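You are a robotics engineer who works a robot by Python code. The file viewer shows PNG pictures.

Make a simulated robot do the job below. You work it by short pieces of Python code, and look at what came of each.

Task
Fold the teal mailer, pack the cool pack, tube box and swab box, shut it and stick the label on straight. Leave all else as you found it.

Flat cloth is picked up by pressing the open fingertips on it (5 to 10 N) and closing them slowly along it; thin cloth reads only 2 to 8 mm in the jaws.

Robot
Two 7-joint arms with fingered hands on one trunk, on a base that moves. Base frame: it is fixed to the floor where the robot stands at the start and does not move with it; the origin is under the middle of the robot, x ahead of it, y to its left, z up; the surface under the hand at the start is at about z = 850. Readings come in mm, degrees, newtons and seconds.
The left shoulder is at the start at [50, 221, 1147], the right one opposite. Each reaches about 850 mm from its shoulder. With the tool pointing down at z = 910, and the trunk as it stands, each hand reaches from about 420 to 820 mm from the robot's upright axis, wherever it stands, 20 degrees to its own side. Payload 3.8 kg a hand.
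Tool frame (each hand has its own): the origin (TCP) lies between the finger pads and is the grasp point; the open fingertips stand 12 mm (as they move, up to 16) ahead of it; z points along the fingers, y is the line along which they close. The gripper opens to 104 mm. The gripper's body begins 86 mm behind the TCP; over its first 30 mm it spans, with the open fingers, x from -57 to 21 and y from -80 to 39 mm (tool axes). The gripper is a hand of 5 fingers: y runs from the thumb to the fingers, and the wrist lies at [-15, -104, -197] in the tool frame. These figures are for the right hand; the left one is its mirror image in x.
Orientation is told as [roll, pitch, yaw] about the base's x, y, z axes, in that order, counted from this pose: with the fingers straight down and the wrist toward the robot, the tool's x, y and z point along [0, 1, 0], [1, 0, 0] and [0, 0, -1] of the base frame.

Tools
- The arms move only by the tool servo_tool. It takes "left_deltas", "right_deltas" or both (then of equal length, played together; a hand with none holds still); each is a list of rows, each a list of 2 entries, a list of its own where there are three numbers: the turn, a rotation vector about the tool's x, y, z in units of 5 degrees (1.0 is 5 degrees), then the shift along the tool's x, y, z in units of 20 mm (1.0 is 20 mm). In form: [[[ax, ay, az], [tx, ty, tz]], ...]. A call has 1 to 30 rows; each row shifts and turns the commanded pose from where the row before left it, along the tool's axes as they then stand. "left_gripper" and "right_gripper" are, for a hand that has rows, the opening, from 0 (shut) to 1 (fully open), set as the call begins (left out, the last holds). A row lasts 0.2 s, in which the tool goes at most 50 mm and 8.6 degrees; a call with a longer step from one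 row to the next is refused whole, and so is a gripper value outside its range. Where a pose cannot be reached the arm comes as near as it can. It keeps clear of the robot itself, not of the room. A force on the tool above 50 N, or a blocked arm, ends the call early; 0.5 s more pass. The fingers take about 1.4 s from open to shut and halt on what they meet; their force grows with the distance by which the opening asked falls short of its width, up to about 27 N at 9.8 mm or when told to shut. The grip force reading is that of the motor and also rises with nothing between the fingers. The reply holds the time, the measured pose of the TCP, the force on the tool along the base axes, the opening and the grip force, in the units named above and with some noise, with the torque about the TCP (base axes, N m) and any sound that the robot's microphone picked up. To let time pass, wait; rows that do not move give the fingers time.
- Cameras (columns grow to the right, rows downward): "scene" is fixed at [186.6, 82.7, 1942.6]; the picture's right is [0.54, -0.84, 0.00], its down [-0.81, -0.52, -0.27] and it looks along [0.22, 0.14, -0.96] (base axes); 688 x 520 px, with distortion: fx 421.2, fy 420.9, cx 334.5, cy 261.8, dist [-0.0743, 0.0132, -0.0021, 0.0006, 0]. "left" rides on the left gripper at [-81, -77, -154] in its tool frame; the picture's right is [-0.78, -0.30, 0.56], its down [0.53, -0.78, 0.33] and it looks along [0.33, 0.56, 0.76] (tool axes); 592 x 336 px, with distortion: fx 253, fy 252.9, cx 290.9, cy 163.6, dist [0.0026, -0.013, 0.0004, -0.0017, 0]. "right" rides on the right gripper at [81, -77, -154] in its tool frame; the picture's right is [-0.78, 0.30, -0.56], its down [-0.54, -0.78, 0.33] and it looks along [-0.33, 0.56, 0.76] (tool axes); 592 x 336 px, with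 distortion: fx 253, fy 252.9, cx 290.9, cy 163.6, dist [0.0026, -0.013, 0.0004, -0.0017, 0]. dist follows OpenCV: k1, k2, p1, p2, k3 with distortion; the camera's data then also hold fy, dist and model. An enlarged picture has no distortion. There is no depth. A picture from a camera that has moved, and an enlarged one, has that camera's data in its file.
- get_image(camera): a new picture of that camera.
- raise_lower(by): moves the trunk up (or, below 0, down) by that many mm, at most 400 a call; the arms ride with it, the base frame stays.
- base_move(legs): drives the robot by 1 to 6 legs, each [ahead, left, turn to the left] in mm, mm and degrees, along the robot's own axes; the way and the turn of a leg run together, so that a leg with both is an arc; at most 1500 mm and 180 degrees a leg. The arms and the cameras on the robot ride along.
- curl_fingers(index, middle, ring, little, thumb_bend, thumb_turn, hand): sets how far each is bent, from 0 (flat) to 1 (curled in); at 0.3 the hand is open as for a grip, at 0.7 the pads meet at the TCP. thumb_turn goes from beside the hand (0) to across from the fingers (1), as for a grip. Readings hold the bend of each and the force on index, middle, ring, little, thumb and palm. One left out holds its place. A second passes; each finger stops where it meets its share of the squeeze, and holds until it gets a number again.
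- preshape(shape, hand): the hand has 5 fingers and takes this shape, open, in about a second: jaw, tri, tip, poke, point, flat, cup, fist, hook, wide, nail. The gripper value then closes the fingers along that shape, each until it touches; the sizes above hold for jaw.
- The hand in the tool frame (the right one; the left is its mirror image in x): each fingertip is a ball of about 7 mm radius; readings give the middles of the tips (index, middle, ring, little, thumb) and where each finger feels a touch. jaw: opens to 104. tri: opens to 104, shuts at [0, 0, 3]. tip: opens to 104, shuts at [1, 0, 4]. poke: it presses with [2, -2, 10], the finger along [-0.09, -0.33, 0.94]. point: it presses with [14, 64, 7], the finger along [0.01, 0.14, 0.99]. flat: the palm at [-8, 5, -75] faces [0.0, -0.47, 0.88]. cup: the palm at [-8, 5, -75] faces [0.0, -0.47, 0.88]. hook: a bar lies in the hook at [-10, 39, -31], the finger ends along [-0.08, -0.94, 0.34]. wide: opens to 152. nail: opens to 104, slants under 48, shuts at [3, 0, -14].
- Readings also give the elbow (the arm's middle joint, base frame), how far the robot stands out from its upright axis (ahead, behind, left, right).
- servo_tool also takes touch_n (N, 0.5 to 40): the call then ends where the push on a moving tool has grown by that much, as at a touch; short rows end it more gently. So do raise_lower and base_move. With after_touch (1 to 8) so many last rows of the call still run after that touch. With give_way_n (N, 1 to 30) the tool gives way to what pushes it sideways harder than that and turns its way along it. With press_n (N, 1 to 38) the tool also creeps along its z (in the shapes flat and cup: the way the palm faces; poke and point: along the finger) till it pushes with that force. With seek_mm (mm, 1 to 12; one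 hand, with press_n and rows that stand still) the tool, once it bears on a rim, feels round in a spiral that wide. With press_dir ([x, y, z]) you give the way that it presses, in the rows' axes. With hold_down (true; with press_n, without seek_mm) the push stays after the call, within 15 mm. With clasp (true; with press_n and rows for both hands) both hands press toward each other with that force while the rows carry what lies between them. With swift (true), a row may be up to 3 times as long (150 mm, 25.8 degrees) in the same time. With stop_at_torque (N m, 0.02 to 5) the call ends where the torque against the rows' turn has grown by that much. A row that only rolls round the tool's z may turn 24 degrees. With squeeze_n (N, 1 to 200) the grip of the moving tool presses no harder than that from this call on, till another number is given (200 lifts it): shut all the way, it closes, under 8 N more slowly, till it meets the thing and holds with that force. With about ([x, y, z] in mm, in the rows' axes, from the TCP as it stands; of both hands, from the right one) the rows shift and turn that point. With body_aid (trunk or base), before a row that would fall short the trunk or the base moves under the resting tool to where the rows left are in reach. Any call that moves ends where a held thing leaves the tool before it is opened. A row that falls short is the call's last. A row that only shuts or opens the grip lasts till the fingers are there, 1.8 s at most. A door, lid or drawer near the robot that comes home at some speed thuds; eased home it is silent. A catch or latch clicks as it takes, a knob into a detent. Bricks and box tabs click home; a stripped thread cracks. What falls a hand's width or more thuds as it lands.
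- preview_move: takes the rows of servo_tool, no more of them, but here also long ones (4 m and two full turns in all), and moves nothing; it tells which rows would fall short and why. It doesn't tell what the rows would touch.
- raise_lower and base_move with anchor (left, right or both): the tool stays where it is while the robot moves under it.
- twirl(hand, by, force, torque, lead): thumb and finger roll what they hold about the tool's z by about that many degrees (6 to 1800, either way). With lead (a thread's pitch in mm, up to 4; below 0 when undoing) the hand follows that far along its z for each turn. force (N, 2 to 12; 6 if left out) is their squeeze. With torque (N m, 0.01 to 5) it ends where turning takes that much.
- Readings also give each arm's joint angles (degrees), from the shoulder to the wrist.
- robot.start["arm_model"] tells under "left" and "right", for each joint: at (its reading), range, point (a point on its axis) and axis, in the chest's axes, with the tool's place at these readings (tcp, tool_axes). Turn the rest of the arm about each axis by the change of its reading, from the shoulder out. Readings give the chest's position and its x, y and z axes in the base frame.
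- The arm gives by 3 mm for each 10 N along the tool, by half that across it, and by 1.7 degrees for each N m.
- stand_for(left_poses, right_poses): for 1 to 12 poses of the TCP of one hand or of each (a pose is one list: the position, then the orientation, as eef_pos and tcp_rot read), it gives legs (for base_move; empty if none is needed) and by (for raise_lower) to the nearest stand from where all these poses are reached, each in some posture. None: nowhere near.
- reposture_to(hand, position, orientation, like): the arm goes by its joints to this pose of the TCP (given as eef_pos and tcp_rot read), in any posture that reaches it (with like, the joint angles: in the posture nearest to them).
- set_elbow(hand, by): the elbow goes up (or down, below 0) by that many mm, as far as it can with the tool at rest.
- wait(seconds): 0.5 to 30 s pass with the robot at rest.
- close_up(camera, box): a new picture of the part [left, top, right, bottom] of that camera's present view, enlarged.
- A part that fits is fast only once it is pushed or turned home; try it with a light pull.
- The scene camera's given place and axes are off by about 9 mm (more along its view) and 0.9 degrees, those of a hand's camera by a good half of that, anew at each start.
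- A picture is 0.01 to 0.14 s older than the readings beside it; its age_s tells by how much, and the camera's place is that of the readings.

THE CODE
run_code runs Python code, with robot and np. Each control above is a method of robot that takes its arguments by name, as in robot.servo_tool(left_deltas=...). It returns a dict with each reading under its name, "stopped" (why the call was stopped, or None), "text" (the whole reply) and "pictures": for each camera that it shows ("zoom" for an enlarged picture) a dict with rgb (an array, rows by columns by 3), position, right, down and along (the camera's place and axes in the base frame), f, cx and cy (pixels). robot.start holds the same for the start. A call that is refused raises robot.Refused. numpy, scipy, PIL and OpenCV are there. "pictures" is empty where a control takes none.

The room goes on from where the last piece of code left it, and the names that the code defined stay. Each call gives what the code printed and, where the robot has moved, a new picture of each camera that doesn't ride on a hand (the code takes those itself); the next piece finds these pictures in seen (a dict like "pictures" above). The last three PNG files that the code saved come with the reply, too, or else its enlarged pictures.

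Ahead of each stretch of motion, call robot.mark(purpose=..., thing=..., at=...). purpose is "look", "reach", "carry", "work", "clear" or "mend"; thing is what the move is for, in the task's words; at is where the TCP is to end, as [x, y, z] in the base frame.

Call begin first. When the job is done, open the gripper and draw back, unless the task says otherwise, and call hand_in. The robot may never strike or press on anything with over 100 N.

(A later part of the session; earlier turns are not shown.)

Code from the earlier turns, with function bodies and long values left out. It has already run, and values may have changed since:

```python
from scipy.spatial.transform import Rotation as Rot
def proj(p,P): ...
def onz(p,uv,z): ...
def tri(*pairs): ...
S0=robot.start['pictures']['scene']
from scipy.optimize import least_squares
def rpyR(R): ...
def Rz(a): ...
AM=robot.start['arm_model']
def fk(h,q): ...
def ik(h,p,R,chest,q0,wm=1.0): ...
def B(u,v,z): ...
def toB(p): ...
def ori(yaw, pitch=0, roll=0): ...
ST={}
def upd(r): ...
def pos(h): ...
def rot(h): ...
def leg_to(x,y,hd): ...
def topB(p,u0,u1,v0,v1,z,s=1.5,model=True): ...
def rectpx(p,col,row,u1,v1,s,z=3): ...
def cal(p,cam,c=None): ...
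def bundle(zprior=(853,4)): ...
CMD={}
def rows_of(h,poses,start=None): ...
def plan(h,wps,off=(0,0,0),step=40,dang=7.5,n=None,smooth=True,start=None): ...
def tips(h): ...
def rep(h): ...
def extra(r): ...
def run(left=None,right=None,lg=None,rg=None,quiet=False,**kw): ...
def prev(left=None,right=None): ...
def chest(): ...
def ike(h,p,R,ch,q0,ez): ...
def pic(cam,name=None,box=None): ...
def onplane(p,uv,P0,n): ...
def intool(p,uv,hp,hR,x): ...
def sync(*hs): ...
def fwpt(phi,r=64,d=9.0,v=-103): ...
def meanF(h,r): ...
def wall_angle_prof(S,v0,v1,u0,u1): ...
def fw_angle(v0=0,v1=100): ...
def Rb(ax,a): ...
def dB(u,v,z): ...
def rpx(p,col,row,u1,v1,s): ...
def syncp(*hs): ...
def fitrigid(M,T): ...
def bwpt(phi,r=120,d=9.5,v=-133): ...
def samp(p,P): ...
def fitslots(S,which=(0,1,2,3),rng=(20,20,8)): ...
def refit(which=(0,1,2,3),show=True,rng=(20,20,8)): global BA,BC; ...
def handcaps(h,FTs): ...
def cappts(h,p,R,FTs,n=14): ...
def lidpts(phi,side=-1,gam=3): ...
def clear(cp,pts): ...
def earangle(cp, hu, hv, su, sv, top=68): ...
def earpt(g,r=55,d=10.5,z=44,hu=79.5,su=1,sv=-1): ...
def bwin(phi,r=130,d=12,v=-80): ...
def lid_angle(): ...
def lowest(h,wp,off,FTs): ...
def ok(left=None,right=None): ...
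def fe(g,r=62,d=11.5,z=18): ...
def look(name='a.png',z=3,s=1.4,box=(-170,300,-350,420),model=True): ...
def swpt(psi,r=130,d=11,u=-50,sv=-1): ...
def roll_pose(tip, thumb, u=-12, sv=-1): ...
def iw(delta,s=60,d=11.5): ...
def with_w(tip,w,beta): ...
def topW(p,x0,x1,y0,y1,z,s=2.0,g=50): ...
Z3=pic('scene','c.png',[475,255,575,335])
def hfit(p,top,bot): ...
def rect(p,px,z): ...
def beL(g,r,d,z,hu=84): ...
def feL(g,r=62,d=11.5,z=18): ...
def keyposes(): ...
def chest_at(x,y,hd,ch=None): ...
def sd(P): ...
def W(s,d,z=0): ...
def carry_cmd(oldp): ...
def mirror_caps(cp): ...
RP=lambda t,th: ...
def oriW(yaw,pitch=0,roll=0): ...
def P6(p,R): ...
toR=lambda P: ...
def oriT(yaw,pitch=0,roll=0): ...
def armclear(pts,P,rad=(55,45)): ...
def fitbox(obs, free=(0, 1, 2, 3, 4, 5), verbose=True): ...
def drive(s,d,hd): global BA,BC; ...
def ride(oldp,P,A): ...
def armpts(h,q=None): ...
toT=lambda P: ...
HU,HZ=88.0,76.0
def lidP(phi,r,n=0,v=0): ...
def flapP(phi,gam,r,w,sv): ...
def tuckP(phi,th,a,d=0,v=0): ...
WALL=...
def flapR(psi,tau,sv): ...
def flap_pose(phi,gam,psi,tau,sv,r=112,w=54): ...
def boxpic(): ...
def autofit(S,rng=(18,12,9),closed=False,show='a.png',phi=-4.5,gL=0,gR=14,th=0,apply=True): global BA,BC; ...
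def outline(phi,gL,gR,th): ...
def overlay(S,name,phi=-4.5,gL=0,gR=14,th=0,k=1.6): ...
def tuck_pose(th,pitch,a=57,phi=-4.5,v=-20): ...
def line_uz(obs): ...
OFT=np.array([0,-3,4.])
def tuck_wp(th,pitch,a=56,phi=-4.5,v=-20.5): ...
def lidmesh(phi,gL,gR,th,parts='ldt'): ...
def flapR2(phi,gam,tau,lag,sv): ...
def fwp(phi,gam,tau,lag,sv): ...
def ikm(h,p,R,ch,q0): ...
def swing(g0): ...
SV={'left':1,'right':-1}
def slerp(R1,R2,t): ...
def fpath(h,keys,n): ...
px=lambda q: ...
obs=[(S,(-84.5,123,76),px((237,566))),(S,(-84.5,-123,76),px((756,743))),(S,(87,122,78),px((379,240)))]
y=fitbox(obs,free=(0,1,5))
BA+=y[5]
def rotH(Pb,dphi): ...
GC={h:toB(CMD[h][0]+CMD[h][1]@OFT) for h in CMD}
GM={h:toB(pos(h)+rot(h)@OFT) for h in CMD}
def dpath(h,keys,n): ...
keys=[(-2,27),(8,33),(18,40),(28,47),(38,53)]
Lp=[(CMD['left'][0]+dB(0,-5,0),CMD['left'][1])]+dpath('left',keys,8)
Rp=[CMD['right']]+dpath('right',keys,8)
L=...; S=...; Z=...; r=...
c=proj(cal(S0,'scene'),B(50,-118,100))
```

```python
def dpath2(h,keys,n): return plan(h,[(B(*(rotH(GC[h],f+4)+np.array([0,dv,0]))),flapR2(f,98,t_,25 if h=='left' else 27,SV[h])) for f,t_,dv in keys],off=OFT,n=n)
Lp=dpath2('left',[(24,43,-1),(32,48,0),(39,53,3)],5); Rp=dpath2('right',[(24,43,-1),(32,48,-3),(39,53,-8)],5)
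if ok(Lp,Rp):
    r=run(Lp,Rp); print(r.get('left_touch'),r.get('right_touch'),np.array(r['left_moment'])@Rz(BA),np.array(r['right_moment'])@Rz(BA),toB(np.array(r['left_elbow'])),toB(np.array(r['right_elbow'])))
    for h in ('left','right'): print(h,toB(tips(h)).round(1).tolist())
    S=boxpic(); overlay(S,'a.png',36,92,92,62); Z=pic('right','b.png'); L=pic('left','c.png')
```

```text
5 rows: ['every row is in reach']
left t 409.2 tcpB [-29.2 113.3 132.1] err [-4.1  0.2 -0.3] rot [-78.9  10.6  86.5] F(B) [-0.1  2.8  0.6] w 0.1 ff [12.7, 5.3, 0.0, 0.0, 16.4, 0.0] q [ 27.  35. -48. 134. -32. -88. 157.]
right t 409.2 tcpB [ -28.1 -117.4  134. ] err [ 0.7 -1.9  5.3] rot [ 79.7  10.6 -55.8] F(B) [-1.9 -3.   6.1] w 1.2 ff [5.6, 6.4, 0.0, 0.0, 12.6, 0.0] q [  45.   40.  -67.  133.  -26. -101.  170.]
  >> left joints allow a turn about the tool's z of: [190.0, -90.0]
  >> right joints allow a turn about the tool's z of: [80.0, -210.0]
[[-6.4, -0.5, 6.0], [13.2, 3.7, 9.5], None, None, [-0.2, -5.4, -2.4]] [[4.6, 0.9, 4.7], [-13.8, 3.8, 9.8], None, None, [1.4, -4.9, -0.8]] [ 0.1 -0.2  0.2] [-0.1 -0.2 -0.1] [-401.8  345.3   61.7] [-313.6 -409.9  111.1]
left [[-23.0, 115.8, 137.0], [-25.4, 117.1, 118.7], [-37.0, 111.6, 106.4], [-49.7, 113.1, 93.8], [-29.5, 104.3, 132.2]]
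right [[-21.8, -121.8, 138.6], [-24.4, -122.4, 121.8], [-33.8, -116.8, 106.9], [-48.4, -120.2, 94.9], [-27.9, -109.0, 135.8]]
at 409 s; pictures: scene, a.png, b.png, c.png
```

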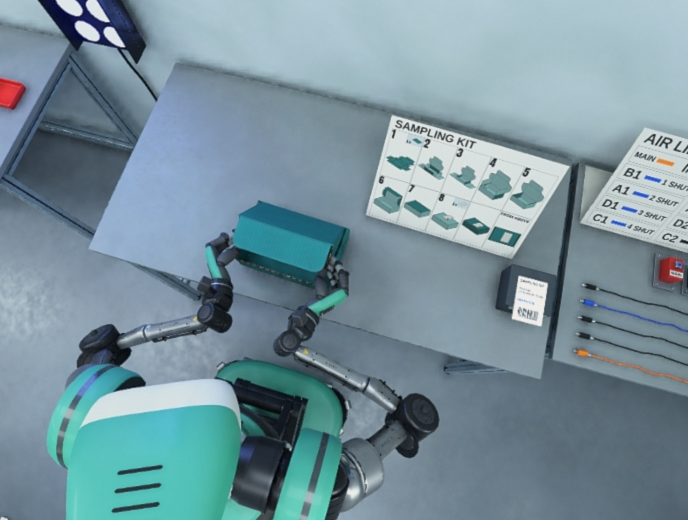

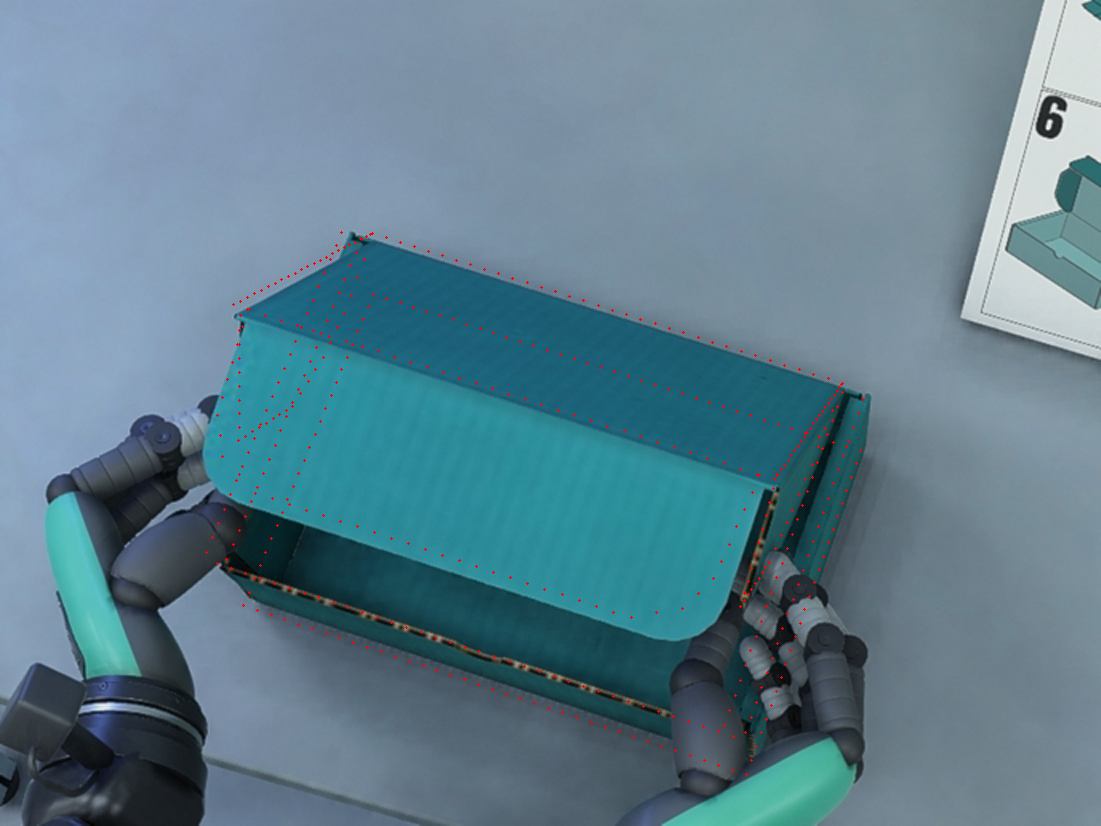

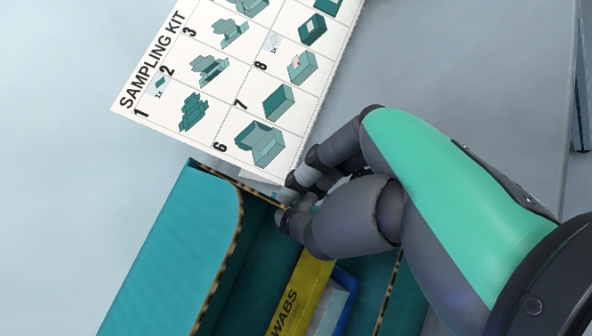

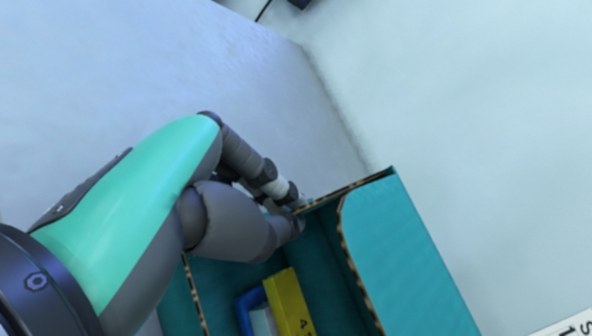

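```python
def fitlid(obs,x0,names=('du','dv','yaw','HU','phi','th'),fixed={}):
    # obs: (picture, function(phi,th)->box point, pixel)
    global HU
    HU0=HU; idx=[i for i,n in enumerate(names) if n not in fixed]
    def full(x): y=np.array(x0,float); y[idx]=x; return y
    def f(x):
        global HU
        y=full(x); HU=y[3]; out=[]
        for p,fn,q in obs:
            P=B(*(Rz(y[2])@np.array(fn(y[4],y[5]),float)+[y[0],y[1],0])); out.append((proj(p,P)-np.array(q))/p['f']*np.linalg.norm(P-p['position']))
        return np.concatenate(out)
    s=least_squares(f,np.array(x0,float)[idx]); res=f(s.x); HU=HU0; y=full(s.x); print(dict(zip(names,y.round(1))),res.round(1)); return y
HZ=77.
obs=[(S,lambda f,t:(-84.5,123,76),px((225,567))),(S,lambda f,t:(-84.5,-123,76),px((752,745))),(S,lambda f,t:lidP(f,0,0,122),px((353,235))),(S,lambda f,t:lidP(f,0,0,-122),px((861,397))),
     (S,lambda f,t:lidP(f,161,0,116),px((237,317))),(S,lambda f,t:lidP(f,161,0,-116),px((778,490))),(L,lambda f,t:lidP(f,161,0,116),(393,167)),(Z,lambda f,t:lidP(f,161,0,-116),(190,157))]
y=fitlid(obs,[0,0,0,85,37,62],fixed={'th'})
BC=B(y[0],y[1],0); BA+=y[2]; HU=y[3]; PH=y[4]
print(line_uz([(S,px((300,522))),(S,px((600,619))),(Z,(222,270)),(Z,(200,322)),(L,(355,280)),(L,(375,325))]),tuckP(PH,62,70))
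overlay(S,'a.png',PH,92,92,62)
```

```text
{'du': np.float64(-0.7), 'dv': np.float64(-4.7), 'yaw': np.float64(0.5), 'HU': np.float64(84.0), 'phi': np.float64(35.6), 'th': np.float64(62.0)} [ 0.5  1.7 -3.2 -2.6  4.6  3.1 -0.5 -0.6  0.  -0.   1.6 -0.6 -1.4 -2.   0.4  0.7]
(array([-79.5, 194.4]), array([ 0.1, -0. ,  0.8,  0.3, -0.6, -0.5])) [-78.5   0.  197.9]
at 409 s; pictures: a.png
```

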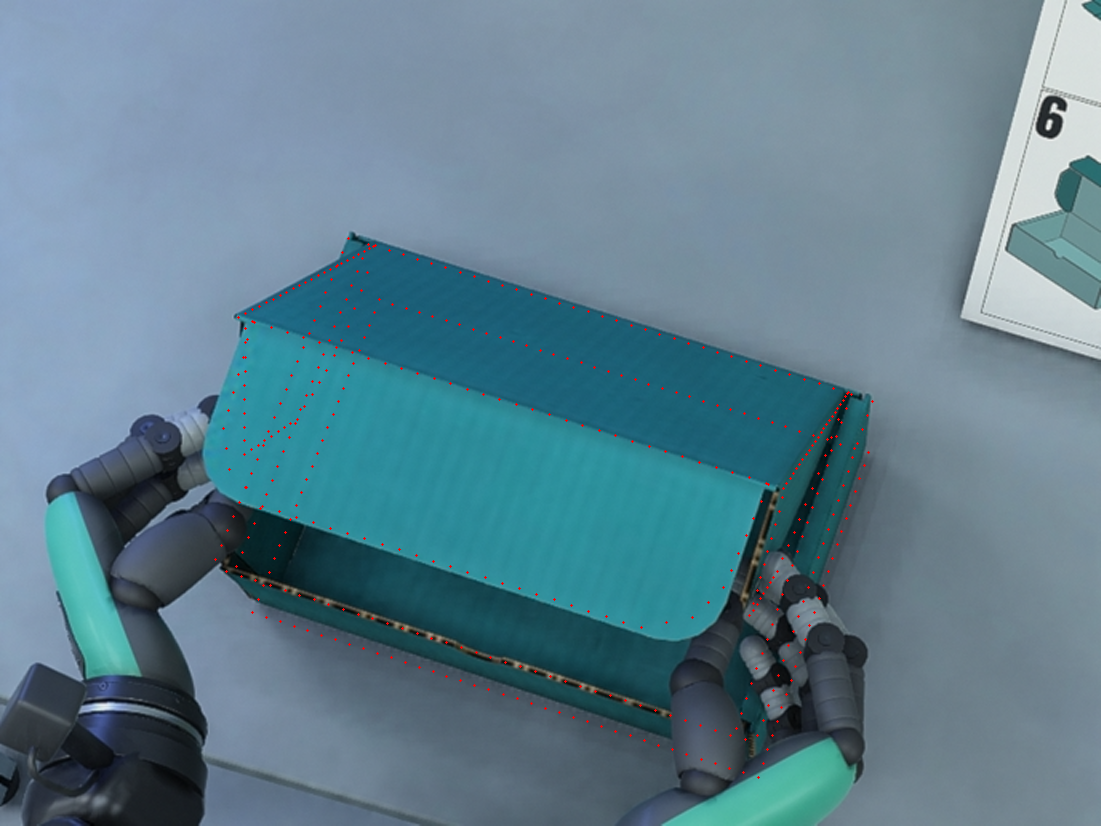

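```python
from scipy.optimize import brentq
BC=B(0,1.2,0)
def roof(phi,th,a,w,v=2,df=9.5,dt=9.0):
    T=tuckP(phi,th,a,dt,v); F=lambda b:lidP(phi,161-b,-df,v)
    b=brentq(lambda b:np.linalg.norm(F(b)-T)-(w+14.5),5,120); d=F(b)-T; pitch=-np.degrees(np.arctan2(d[2],d[0])); R=ori(0,pitch)
    return (B(*((T+F(b))/2))-R@np.array([0,0,3.5]),R),b,pitch
RK=[(36,63,50,74),(42,72,50,74),(48,82,50,74),(54,100,50,60),(58,107,50,60),(64,107,50,60),(69,106,50,60)]
for k in RK:
    (p,R),b,pi=roof(*k); q,e,m,pts=ikm('left',p,R,chest(),np.array([90,30,-70,110,50,-90,70.])); print(k,toB(p).round(),round(b),round(pi),'tip',tuckP(k[0],k[1],70).round(),round(e),round(m),q.round(),toB(pts[3]).round())
p0,R0_=pos('left'),rot('left'); (p1,R1),_,_=roof(*RK[0])
out=[(p0+dB(0,1,1),R0_)]*2+plan('left',[(p0-R0_@np.array([0,0,48])+dB(0,0,4),R0_)],start=(p0,R0_),n=2)
wp=[(B(-112,140,190),slerp(R0_,R1,0.22)),(B(-100,110,245),slerp(R0_,R1,0.5)),(B(-50,40,250),slerp(R0_,R1,0.85)),(p1+dB(0,0,30),R1),(p1+dB(0,0,7),R1,16)]
tr=plan('left',wp,start=out[-1],step=44,dang=8.2); print(len(tr))
LM=np.r_[lidmesh(36,90,92,63),WALL]; Jw=lambda w:np.array([[-6,w/2+7.2,3.5],[11,w/2+7.2,4],[27,w/2+7.5,0],[42,w/2+8,-15],[0,-w/2-7.2,3.]])
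RH=np.concatenate([P_ for nm,P_,r_ in cappts('right',pos('right'),rot('right'),np.array(ST['right_fingertips']))])
print([min(clear(cappts('left',p,R,Jw(32)),LM).values()) for p,R in out],[min(clear(cappts('left',p,R,Jw(74)),LM).values()) for p,R in tr],[min(clear(cappts('left',p,R,Jw(74)),RH).values())-45 for p,R in tr])
ok(out+tr+[roof(*k)[0] for k in RK])
```

```text
(36, 63, 50, 74) [-18.   2. 196.] 43 20 tip [-79.   0. 195.] 0 31 [119.  21. -97.  85.  94. -84.  62.] [-233.  290.  395.]
(42, 72, 50, 74) [-28.   2. 179.] 47 10 tip [-87.   0. 167.] 0 32 [114.  26. -93.  99.  80. -83.  71.] [-235.  315.  371.]
(48, 82, 50, 74) [-35.   2. 161.] 52 1 tip [-89.   0. 139.] 0 32 [110.  30. -91. 109.  66. -83.  79.] [-237.  330.  350.]
(54, 100, 50, 60) [-41.   2. 145.] 45 -18 tip [-76.   0. 108.] 0 20 [ 110.   32. -100.  124.   41.  -84.   96.] [-241.  341.  346.]
(58, 107, 50, 60) [-40.   2. 133.] 51 -22 tip [-70.   0.  94.] 0 19 [ 110.   31. -104.  125.   35.  -84.  100.] [-240.  338.  343.]
(64, 107, 50, 60) [-45.   2. 120.] 51 -28 tip [-71.   0.  78.] 0 16 [ 112.   29. -111.  128.   27.  -86.  109.] [-236.  329.  351.]
(69, 106, 50, 60) [-49.   2. 108.] 50 -33 tip [-72.   0.  65.] 0 15 [ 103.   30. -109.  129.   14.  -91.  107.] [-233.  333.  309.]
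16
[3, 3, 6, 22] [27, 32, 44, 47, 39, 35, 36, 30, 25, 22, 22, 20, 14, 16, 13, 5] [124, 149, 165, 160, 153, 146, 141, 134, 126, 119, 113, 109, 105, 90, 76, 69]
27 rows: ['left hand would fall short: row 5, 6, 7, 8, 9, 10, 11, 12, 13, 14, 15, 16, 17, 18 (row 5: joint 4 at its end (1 is at the shoulder); short by 21.0 mm and 8.0 degrees; another posture of the arm reaches the last pose; with body_aid the robot looks for a place from which the rows are in reach)']
at 409 s; pictures: scene
```

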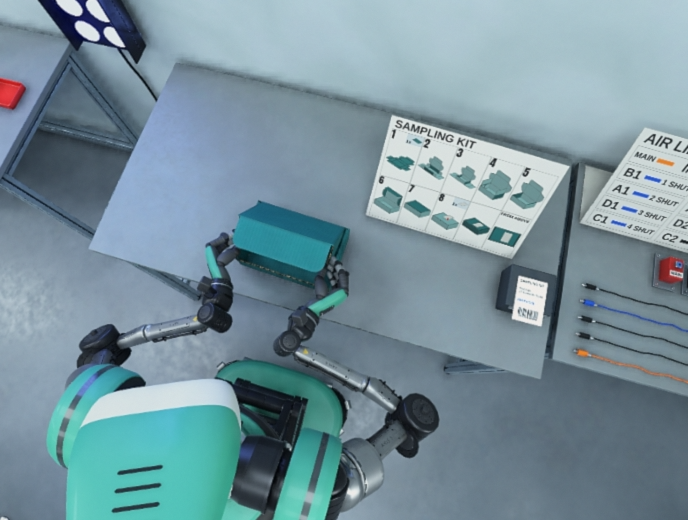

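```python
from scipy.spatial import cKDTree
def shoulder(h): cp,cR=chest(); return cR@np.array(AM[h]['point'][1])+cp
def wrist(h,p,R): return p+R@np.array([-15 if h=='right' else 15,-104,-197])
def optpath(h,start,end,via,obst,Jfun,dmin=262,cl=12,N=24,w_rot=3.0):
    tree=cKDTree(obst); sh=shoulder(h); k=len(via)
    def poses(x):
        W_=[start]+[(via[i][0]+x[6*i:6*i+3],Rot.from_rotvec(np.radians(x[6*i+3:6*i+6])).as_matrix()@via[i][1]) for i in range(k)]+[end]
        out=[]
        for a,b in zip(W_[:-1],W_[1:]):
            for t_ in np.linspace(0,1,N//(k+1)+1)[1:]: out.append((a[0]+(b[0]-a[0])*t_,slerp(a[1],b[1],t_)))
        return W_,out
    def f(x):
        W_,ps=poses(x); res=[]
        for i,(p,R) in enumerate(ps):
            cp=cappts(h,p,R,Jfun(i/len(ps)),8); P_=np.concatenate([c[1] for c in cp]); r_=np.concatenate([c[2] for c in cp])
            d=tree.query(P_)[0]-r_-1.5; need=min(cl,2+np.linalg.norm(p-start[0])*0.35,2+np.linalg.norm(p-end[0])*0.35)
            res+=[3*max(need-d.min(),0),1.5*max(dmin-np.linalg.norm(wrist(h,p,R)-sh),0)]
        for a,b in zip(W_[:-1],W_[1:]): res+=list(0.1*(b[0]-a[0]))+list(0.1*w_rot*np.degrees(Rot.from_matrix(b[1]@a[1].T).as_rotvec()))
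        return np.array(res)
    s=least_squares(f,np.zeros(6*k),diff_step=None,x_scale=5,max_nfev=40); W_,ps=poses(s.x); return W_[1:]
print(toB(shoulder('left')),np.linalg.norm(wrist('left',p0,R0_)-shoulder('left')))
via=[(B(-62,132,134),slerp(R0_,R1,0.06)),(B(-62,175,160),slerp(R0_,R1,0.25)),(B(-30,150,235),slerp(R0_,R1,0.55)),(B(-20,50,238),slerp(R0_,R1,0.9))]
WP=optpath('left',(p0,R0_),(p1+dB(0,0,9),R1),via,LM,lambda t_:Jw(32 if t_<0.38 else 74),N=25)
for p,R in WP: print(toB(p).round(),(rpyR(R)-[0,0,BA]).round(),np.linalg.norm(wrist('left',p,R)-shoulder('left')).round())
out=[(p0+dB(0,1,1),R0_)]*2+plan('left',WP[:2],start=(p0,R0_),step=30,dang=7)
tr=plan('left',WP[2:],start=out[-1],step=44,dang=8.2); print(len(out),len(tr))
print([min(clear(cappts('left',p,R,Jw(32)),LM).values()) for p,R in out],[min(clear(cappts('left',p,R,Jw(74)),LM).values()) for p,R in tr])
ok(out+tr+[roof(*k)[0] for k in RK])
```

```text
[-495.   201.6  296.4] 301.93532647034334
[-51. 119. 139.] [-55.   5.  57.] 264.0
[-57. 147. 169.] [-39.   2.  39.] 276.0
[-42. 137. 214.] [-24.   3.  21.] 344.0
[-15.  70. 226.] [-11.   9.  10.] 430.0
[-18.   2. 205.] [ 0. 20. -0.] 499.0
10 8
[3, 3, 5, 7, 10, 11, 12, 15, 22, 26] [16, 12, 15, 12, 16, 18, 13, 6]
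25 rows: ['every row is in reach']
at 409 s; pictures: scene
```

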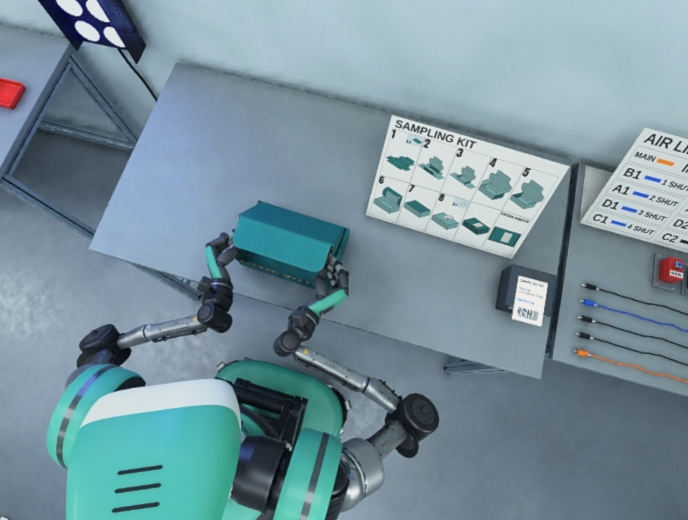

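```python
def handcaps(h,FTs):
    m=1 if h=='right' else -1; X=lambda p:np.array([m*p[0],p[1],p[2]],float)
    mcp=[X((8,31,-76)),X((-10,33,-79)),X((-27,31,-78)),X((-44,22,-80))]; caps=[]
    for i in range(4):
        t_=np.array(FTs[i],float); k=np.array([t_[0]*0.6+mcp[i][0]*0.4,max(t_[1]*0.45+27,t_[1]-2 if t_[1]<65 else 0),t_[2]-38]) if t_[1]<65 else (t_+mcp[i])/2; nm=['idx','mid','ring','lit'][i]
        caps+=[(mcp[i],k,10,9,nm+'P'),(k,t_,9,7.5,nm)]
    t_=np.array(FTs[4],float); k=X((3,min(t_[1]*0.45-24,t_[1]*0.8),-38))
    caps+=[(X((5,-30,-82)),k,20,14,'thB'),(k,t_,11,8,'th')]
    caps+=[(mcp[0],X((3,-50,-140)),14,22,'palmI'),(mcp[3],X((-35,-50,-140)),14,22,'palmL'),(X((-15,-60,-155)),X((-15,-104,-197)),40,48,'wrist'),(X((81,-77,-154)),X((88,-88,-170)),28,28,'cam')]
    return caps
WP=optpath('left',(p0,R0_),(p1+dB(0,0,9),R1),WP[:4],LM,lambda t_:Jw(30 if t_<0.38 else 74),N=25,cl=11)
for p,R in WP: print(toB(p).round(),(rpyR(R)-[0,0,BA]).round(),np.linalg.norm(wrist('left',p,R)-shoulder('left')).round())
sync('left')
out=[(p0+dB(0,1,1),R0_)]*2+plan('left',WP[:2],start=(p0,R0_),step=30,dang=7)
tr=plan('left',WP[2:],start=out[-1],step=44,dang=8.2); print(len(out),len(tr))
c1=[min(clear(cappts('left',p,R,Jw(30)),LM).values()) for p,R in out]; c2=[min(clear(cappts('left',p,R,Jw(74)),LM).values()) for p,R in tr]; print(c1,c2)
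if ok(out+tr) and min(c1[4:]+c2)>=3:
    robot.mark(purpose='reach',thing='lid and tuck flap, to shut the mailer',at=[float(x) for x in p1])
    r=run(out,lg=30/104,squeeze_n=200); print(r.get('left_touch'),r['right_ft_force'])
    if not r['stopped']:
        r=run(tr,lg=74/104); print(r.get('left_touch'),r['right_ft_force'])
    S=boxpic(); overlay(S,'a.png',36,92,92,63); Z=pic('right','b.png'); L=pic('left','c.png')
```

```text
[-43. 120. 149.] [-59.   4.  55.] 264.0
[-57. 138. 175.] [-41.   1.  37.] 273.0
[-45. 133. 213.] [-25.   2.  22.] 334.0
[-15.  74. 224.] [-12.   8.  10.] 426.0
[-18.   2. 205.] [ 0. 20. -0.] 499.0
10 8
[8, 8, 8, 8, 9, 10, 11, 14, 15, 18] [14, 11, 13, 10, 16, 16, 13, 6]
18 rows: ['every row is in reach']
left t 411.8 tcpB [-56.7 136.3 175.6] err [ 0.6 -2.   1.1] rot [-40.9   1.   51.8] F(B) [-0.1  0.1  0.4] w 31.4 ff [0.0, 0.0, 0.1, 0.1, 0.0, 0.0] q [ 44.  55. -29. 140.  36. -87. 106.]
  >> left joints allow a turn about the tool's z of: [60.0, -70.0]
None [-0.4, -2.4, 3.3]
left t 414.6 tcpB [-15.9   1.4 204.6] err [ 2.1 -0.6 -0.3] rot [ 0.2 19.9 14.8] F(B) [ 0.7 -0.1  0.6] w 73.9 ff [0.0, 0.0, 0.1, 0.0, 0.0, 0.0] q [  96.   17.  -66.   84.   70. -105.   58.]
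  >> left joints allow a turn about the tool's z of: [110.0, -80.0]
None [0.2, -2.0, 4.5]
at 415 s; pictures: scene, a.png, b.png, c.png
```

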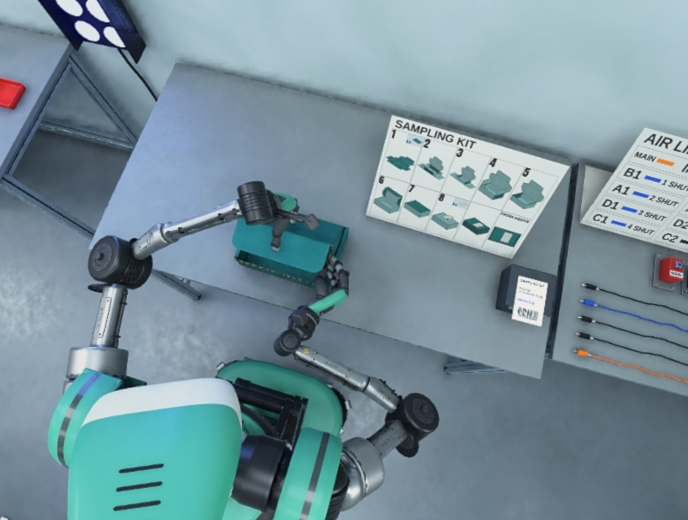

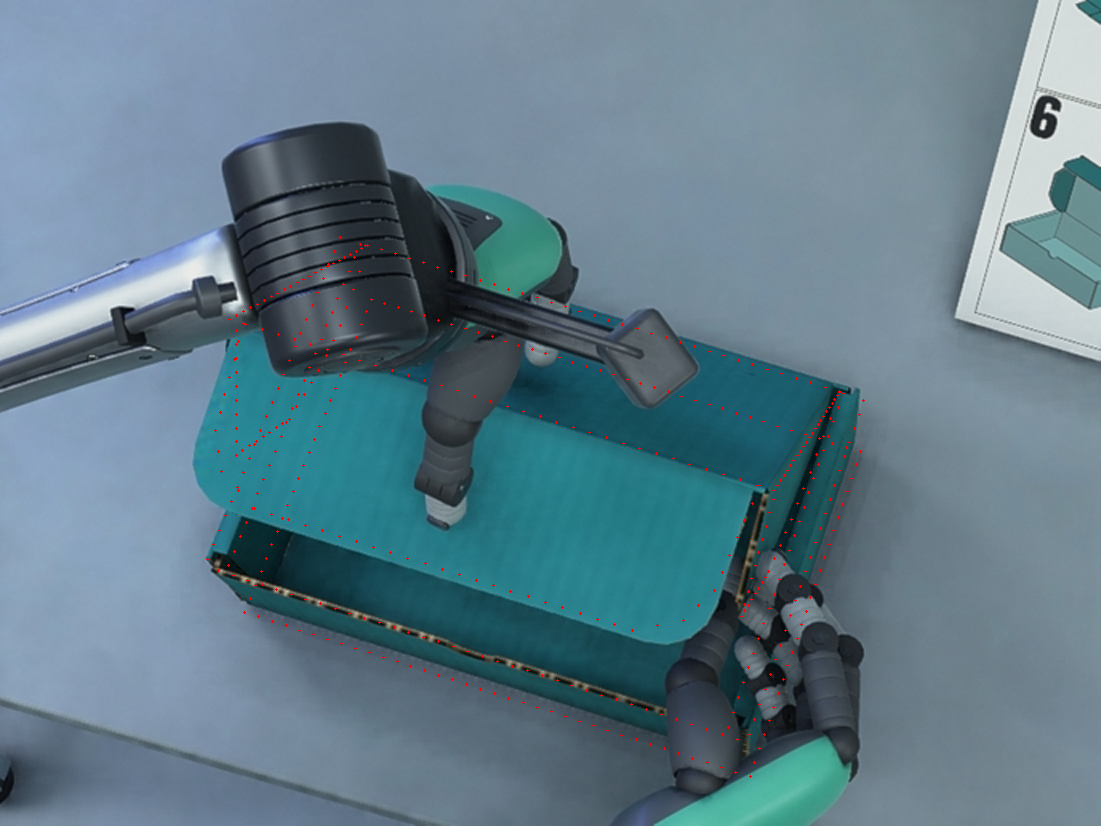

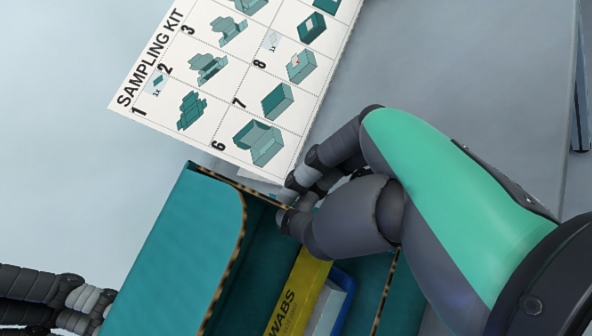

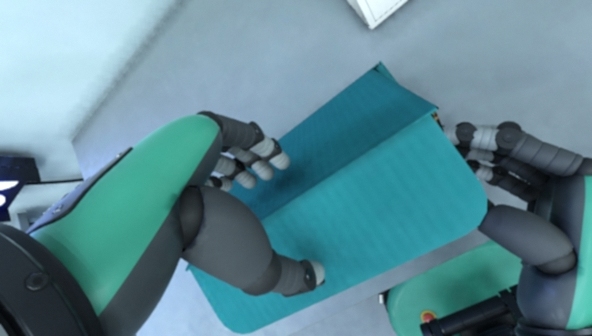

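```python
BC=B(0,2,0)
LBz=923; LB=rect(Z3,[(297,131),(488,180),(450,458),(254,406)],LBz); print(sd(LB))
p0,R0_=pos('right'),rot('right'); Rend=ori(-12,-35,25); pend=B(-55,-235,175)
Jr=lambda w:Jw(w)*np.array([-1,1,1])
LM=np.r_[lidmesh(37,92,90,63),WALL]
via=[(B(-45,-121,149),slerp(R0_,Rend,0.2)),(B(-57,-145,170),slerp(R0_,Rend,0.5))]
WR=optpath('right',(p0,R0_),(pend,Rend),via,LM,lambda t_:Jr(30),N=21,cl=12)
for p,R in WR: print(toB(p).round(),(rpyR(R)-[0,0,BA]).round(),np.linalg.norm(wrist('right',p,R)-shoulder('right')).round())
outR=[(p0+dB(0,-1,0),R0_)]*3+plan('right',WR,start=(p0,R0_),step=34,dang=7.5)
print([min(clear(cappts('right',p,R,Jr(30)),LM).values()) for p,R in outR])
syncp('left'); pc=roof(37,64,50,74)[0]
LH=np.concatenate([P_ for nm,P_,r_ in cappts('left',*pc,Jw(74))]); print([min(clear(cappts('right',p,R,Jr(30)),LH).values())-45 for p,R in outR])
lab=plan('right',[(W(400,70,140),oriT(0,-55,5)),(W(591,70,95),oriT(1,-65))],start=outR[-1],step=48,dang=8)
ok([pc],outR); ok(right=outR[3:]+lab)
```

```text
[[649.0, -175.0], [672.0, -248.0], [563.0, -283.0], [540.0, -210.0]] c [ 606.  -228.8  923. ] len 76.6 wid 114.7 yaw of short 17.799999999999997 18.0
[[562.3 231.3]
 [639.  232.3]
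 [640.6 117.6]
 [564.1 116.6]]
[ -39. -129.  104.] [ 73.  -8. -37.] 286.0
[  52. -212.  116.] [ 59. -18.  -4.] 432.0
[ -55. -235.  175.] [ 25. -35. -12.] 230.0
[6, 6, 6, 7, 7, 8, 11, 13, 12, 20, 36, 54, 73, 82, 89, 93, 97, 101, 108]
[56, 56, 56, 65, 73, 80, 88, 96, 102, 111, 124, 139, 157, 160, 152, 145, 142, 143, 147]
19 rows: ['right hand would fall short: row 19 (row 19: joint 4 at its end (1 is at the shoulder); short by 15.0 mm and 5.0 degrees; the last pose is in reach with the trunk moved by 50.0 mm; with body_aid the robot looks for a place from which the rows are in reach)']
25 rows: ['right hand would fall short: row 16 (row 16: joint 4 at its end (1 is at the shoulder); short by 14.0 mm and 5.0 degrees; another posture of the arm reaches the last pose; with body_aid the robot looks for a place from which the rows are in reach)']
at 415 s; pictures: scene
```

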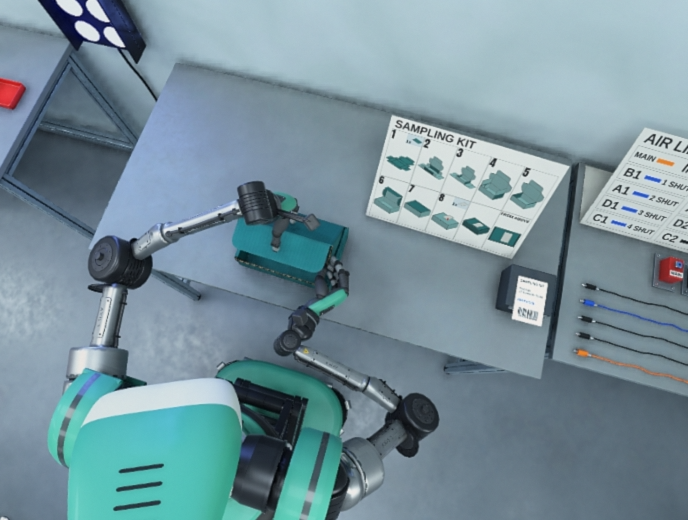

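```python
Rend=ori(-10,-38,28); pend=B(-5,-255,160)
via=[(B(-45,-121,149),slerp(R0_,Rend,0.3)),(B(-50,-160,165),slerp(R0_,Rend,0.55))]
WR=optpath('right',(p0,R0_),(pend,Rend),via,LM,lambda t_:Jr(30),N=21,cl=12)
for p,R in WR: print(toB(p).round(),(rpyR(R)-[0,0,BA]).round(),np.linalg.norm(wrist('right',p,R)-shoulder('right')).round())
outR=[(p0+dB(0,-1,0),R0_)]*3+plan('right',WR,start=(p0,R0_),step=34,dang=7.5)
print([min(clear(cappts('right',p,R,Jr(30)),LM).values()) for p,R in outR])
print([min(clear(cappts('right',p,R,Jr(30)),LH).values())-45 for p,R in outR])
lab=plan('right',[(W(420,100,130),oriT(0,-55,8)),(W(596,70,95),oriT(1,-65))],start=outR[-1],step=48,dang=8)
ok([pc],outR); ok(right=outR[3:]+lab+[(W(596,128,80),oriT(1,-65))])
```

```text
[ -56. -128.  129.] [ 74. -14. -57.] 270.0
[ -35. -182.  140.] [ 59. -32. -39.] 263.0
[  -5. -255.  160.] [ 28. -38. -10.] 292.0
[6, 6, 6, 8, 8, 11, 13, 13, 24, 39, 59, 81, 103, 125]
[56, 56, 56, 62, 70, 78, 86, 99, 114, 127, 142, 147, 148, 150]
14 rows: ['every row is in reach']
20 rows: ['every row is in reach']
at 415 s; pictures: scene
```

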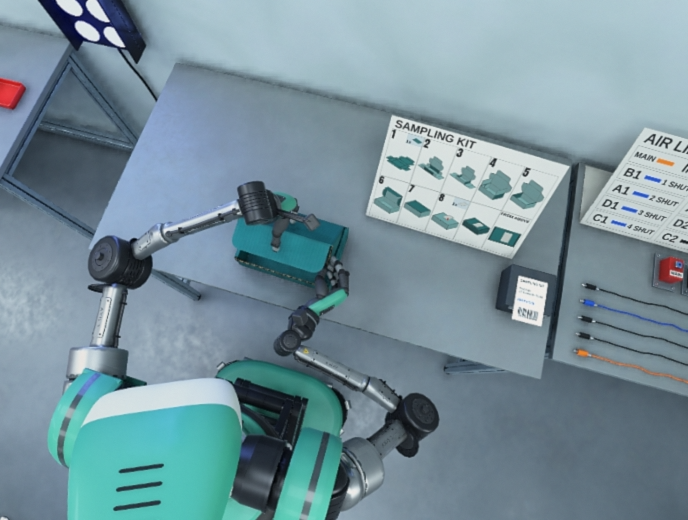

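```python
WR[0]=(WR[0][0]+dB(-3,0,-3),WR[0][1])
outR=[CMD['right']]+[(p0+dB(0,-1,0),R0_)]*2+plan('right',WR,start=(p0,R0_),step=34,dang=7.5)
robot.mark(purpose='clear',thing='right dust flap',at=[float(x) for x in pend])
r=run([pc],outR,rg=30/104,squeeze_n=200); print(r.get('left_touch'),r.get('right_touch'),meanF('left',r))
S=boxpic(); overlay(S,'a.png',37,91,91,64); Z=pic('right','b.png'); L=pic('left','c.png')
```

```text
left t 418.1 tcpB [-20.4   1.4 192.8] err [-0.4 -0.6 -0.8] rot [ 0.2 18.3 14.7] F(B) [0.1 0.9 1.2] w 73.7 ff [0.3, 0.4, 0.0, 0.0, 0.7, 0.1] q [  95.   19.  -67.   88.   69. -103.   60.]
right t 418.1 tcpB [  -4.6 -257.1  162.1] err [ 0.4 -2.1  2.1] rot [ 27.8 -38.1   4.4] F(B) [-0.5  0.2  0. ] w 30.2 ff [0.0, 0.0, 0.0, 0.0, 0.1, 0.0] q [ 46.  94. -52. 135.  -8. -33. 119.]
  >> left joints allow a turn about the tool's z of: [120.0, -80.0]
  >> right joints allow a turn about the tool's z of: [120.0, -20.0]
[None, [9.9, 41.2, 10.3], None, None, [0.0, -41.7, 9.2]] None [0.1 0.9 1.2]
at 418 s; pictures: scene, a.png, b.png, c.png
```

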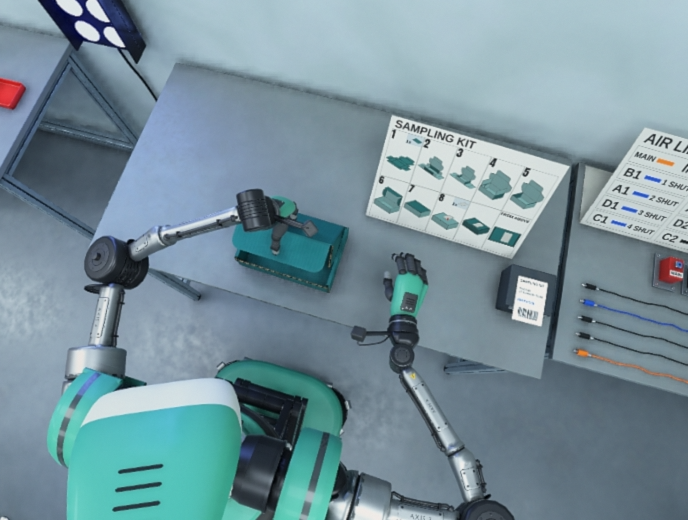

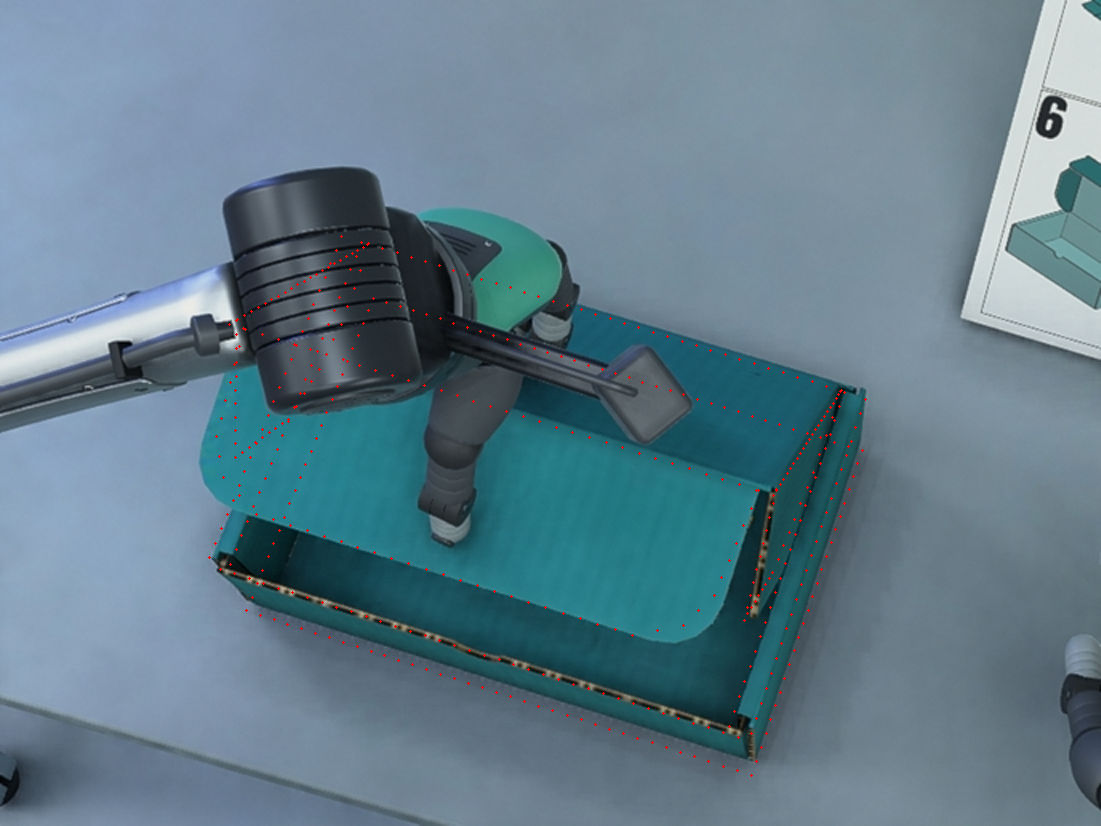

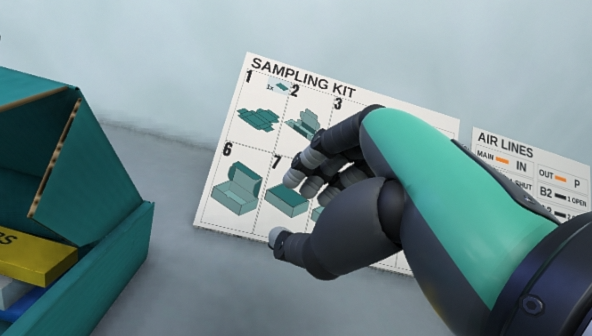

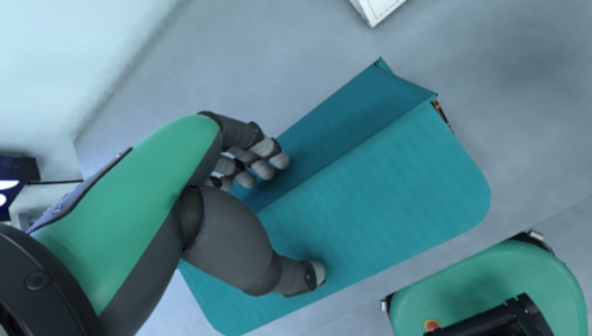

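```python
robot.mark(purpose='work',thing='lid shut, tuck flap inside the front wall',at=[float(x) for x in B(-55,2,85)])
ps=plan('left',[roof(42,72,50,74)[0],roof(47,82,50,74)[0]],step=11,dang=5)
r=run(ps); print(r.get('left_touch'))
if not r['stopped'] and np.linalg.norm(r['left_ft_force'])<9:
    ps=plan('left',[roof(51,98,50,60)[0],roof(55,107,50,60)[0]],step=9,dang=5)
    r=run(ps,lg=59/104); print(r.get('left_touch'),toB(tips('left'))[[1,4]])
S=boxpic(); overlay(S,'a.png',55,90,90,107); Z=pic('right','b.png'); L=pic('left','c.png')
```

```text
left t 419.3 tcpB [-33.8   1.5 162.3] err [-0.6 -0.5 -1.1] rot [ 0.2  2.4 14.3] F(B) [-1.  -0.3  2.7] w 73.3 ff [0.0, 0.1, 0.1, 0.0, 2.0, 0.0] q [ 91.  27. -71. 108.  54. -97.  70.]
  >> left joints allow a turn about the tool's z of: [160.0, -130.0]
[None, None, None, None, [0.2, -40.5, 8.2]]
left t 420.8 tcpB [-38.9   0.1 137.4] err [-2.  -1.9 -1.8] rot [  0.3 -18.7  14.3] F(B) [-1.6  0.   3.7] w 56.0 ff [3.2, 1.1, 0.3, 0.0, 3.8, 0.1] q [ 88.  32. -81. 124.  29. -92.  82.]
  >> left joints allow a turn about the tool's z of: [240.0, -90.0]
[[-6.0, 29.3, 7.3], [11.7, 30.2, 7.9], None, None, [-0.6, -33.6, 7.2]] [[ -4.4  10.6 144.8]
 [-73.7   0.3 123. ]]
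at 421 s; pictures: scene, a.png, b.png, c.png
```

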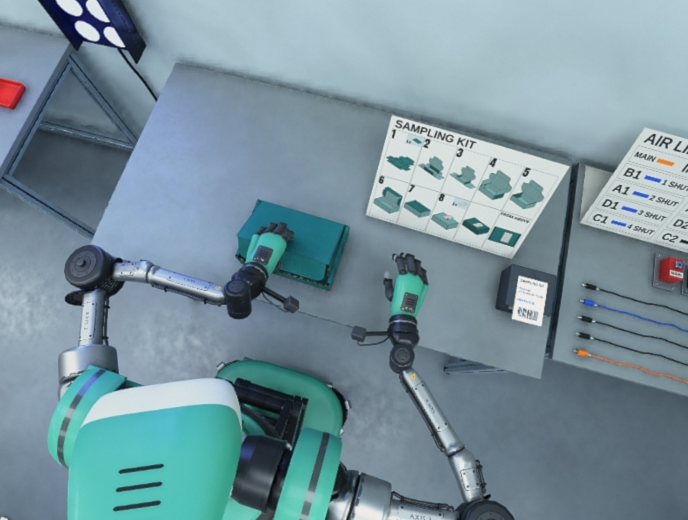

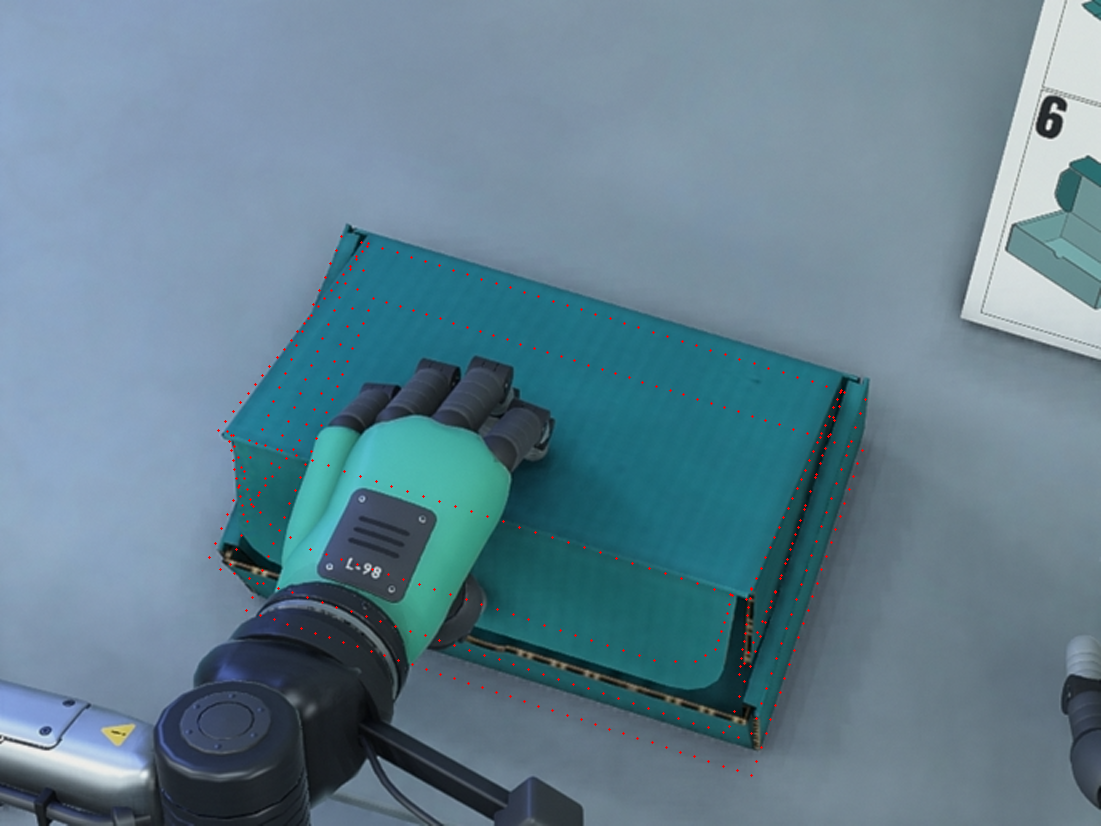

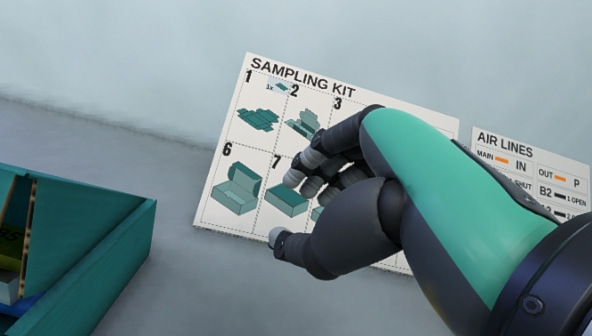

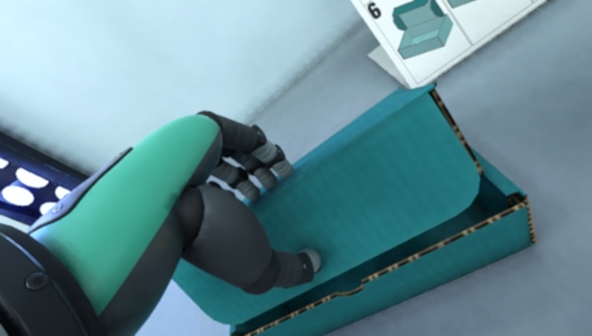

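```python
L2=pic('left','c.png',[300,60,560,300]); 
tip=line_uz([(S,px((510,633))),(S,px((660,685))),(L,(345,270)),(L,(445,221))]); fw=line_uz([(S,px((560,660))),(S,px((740,720))),(L,(395,265)),(L,(515,210))])
cr=line_uz([(S,px((520,523))),(S,px((740,596))),(L,(430,86)),(L,(400,93))])
print('tip',tip,'front wall',fw,'crease',cr,'hinge',toB(onz(S,px((600,305)),850+78)),'fw by z',toB(onz(S,px((650,690)),850+76)))
print(tuckP(55,107,70),lidP(55,161))
```

```text
tip (array([-76.5,  96.1]), array([ 0.7, -0.7, -0.1,  0.1])) front wall (array([-74.8,  67.4]), array([ 0.4, -0.3,  0.2, -0.2])) crease (array([-46.8, 171.1]), array([ 0.6, -0.4, -3. ,  2.8])) hinge [88.4  2.6 78. ] fw by z [-76.6 -79.2  76. ]
[-68.7   0.  102.2] [-47.9   0.  169.3]
at 421 s; pictures: c.png
```

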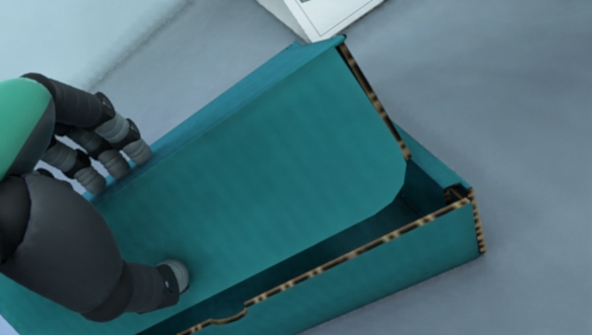

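```python
BC=B(6,0,0); HU=82.0
def roof2(phi,th,a,w,v=1): return roof(phi,th,a,w,v=v,df=8.2,dt=7.5)
for k in [(57.7,99,46.7,58),(59,108,47,50),(61,109,47,50),(65,109,47,50),(69,108,47,50)]:
    (p,R),b,pi=roof2(*k); print(k,toB(p).round(1),round(b),round(pi),tuckP(k[0],k[1],70).round())
print(toB(pos('left')),toB(CMD['left'][0]))
err=pos('left')-CMD['left'][0]
ps=plan('left',[(roof2(*k)[0][0]-err,roof2(*k)[0][1]) for k in [(59,108,47,50),(61,109,47,50)]],n=3)
r=run(ps,lg=50/104); print(r.get('left_touch'),toB(tips('left'))[[0,1,4]])
S=boxpic(); overlay(S,'a.png',61,90,90,109); L=pic('left','b.png'); L2=pic('left','c.png',[300,90,560,300])
```

```text
(57.7, 99, 46.7, 58) [-45.1   1.  136.9] 48 -18 [-81.   0.  98.]
(59, 108, 47, 50) [-46.2   1.  133.5] 42 -28 [-71.   0.  91.]
(61, 109, 47, 50) [-47.2   1.  128.6] 43 -30 [-70.   0.  86.]
(65, 109, 47, 50) [-50.5   1.  119.4] 43 -34 [-70.   0.  75.]
(69, 108, 47, 50) [-54.    1.  110.4] 42 -38 [-71.   0.  64.]
[-44.9   0.1 137.4] [-42.9   2.  139.2]
left t 422.0 tcpB [-47.1   2.1 129.3] err [-1.9 -0.8 -1.1] rot [  0.3 -29.4  14.1] F(B) [-1.3 -0.1  2.5] w 51.3 ff [2.1, 1.0, 0.6, 0.0, 3.8, 0.0] q [ 86.  34. -88. 128.  12. -93.  88.]
  >> left joints allow a turn about the tool's z of: [260.0, -30.0]
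[[-6.3, 26.8, 5.4], [11.1, 26.7, 6.2], [27.9, 25.0, 2.9], None, [-0.2, -30.0, 7.1]] [[-17.2  -3.5 141.1]
 [-17.1  12.3 141.7]
 [-74.5   2.4 110.3]]
at 422 s; pictures: scene, a.png, b.png, c.png
```

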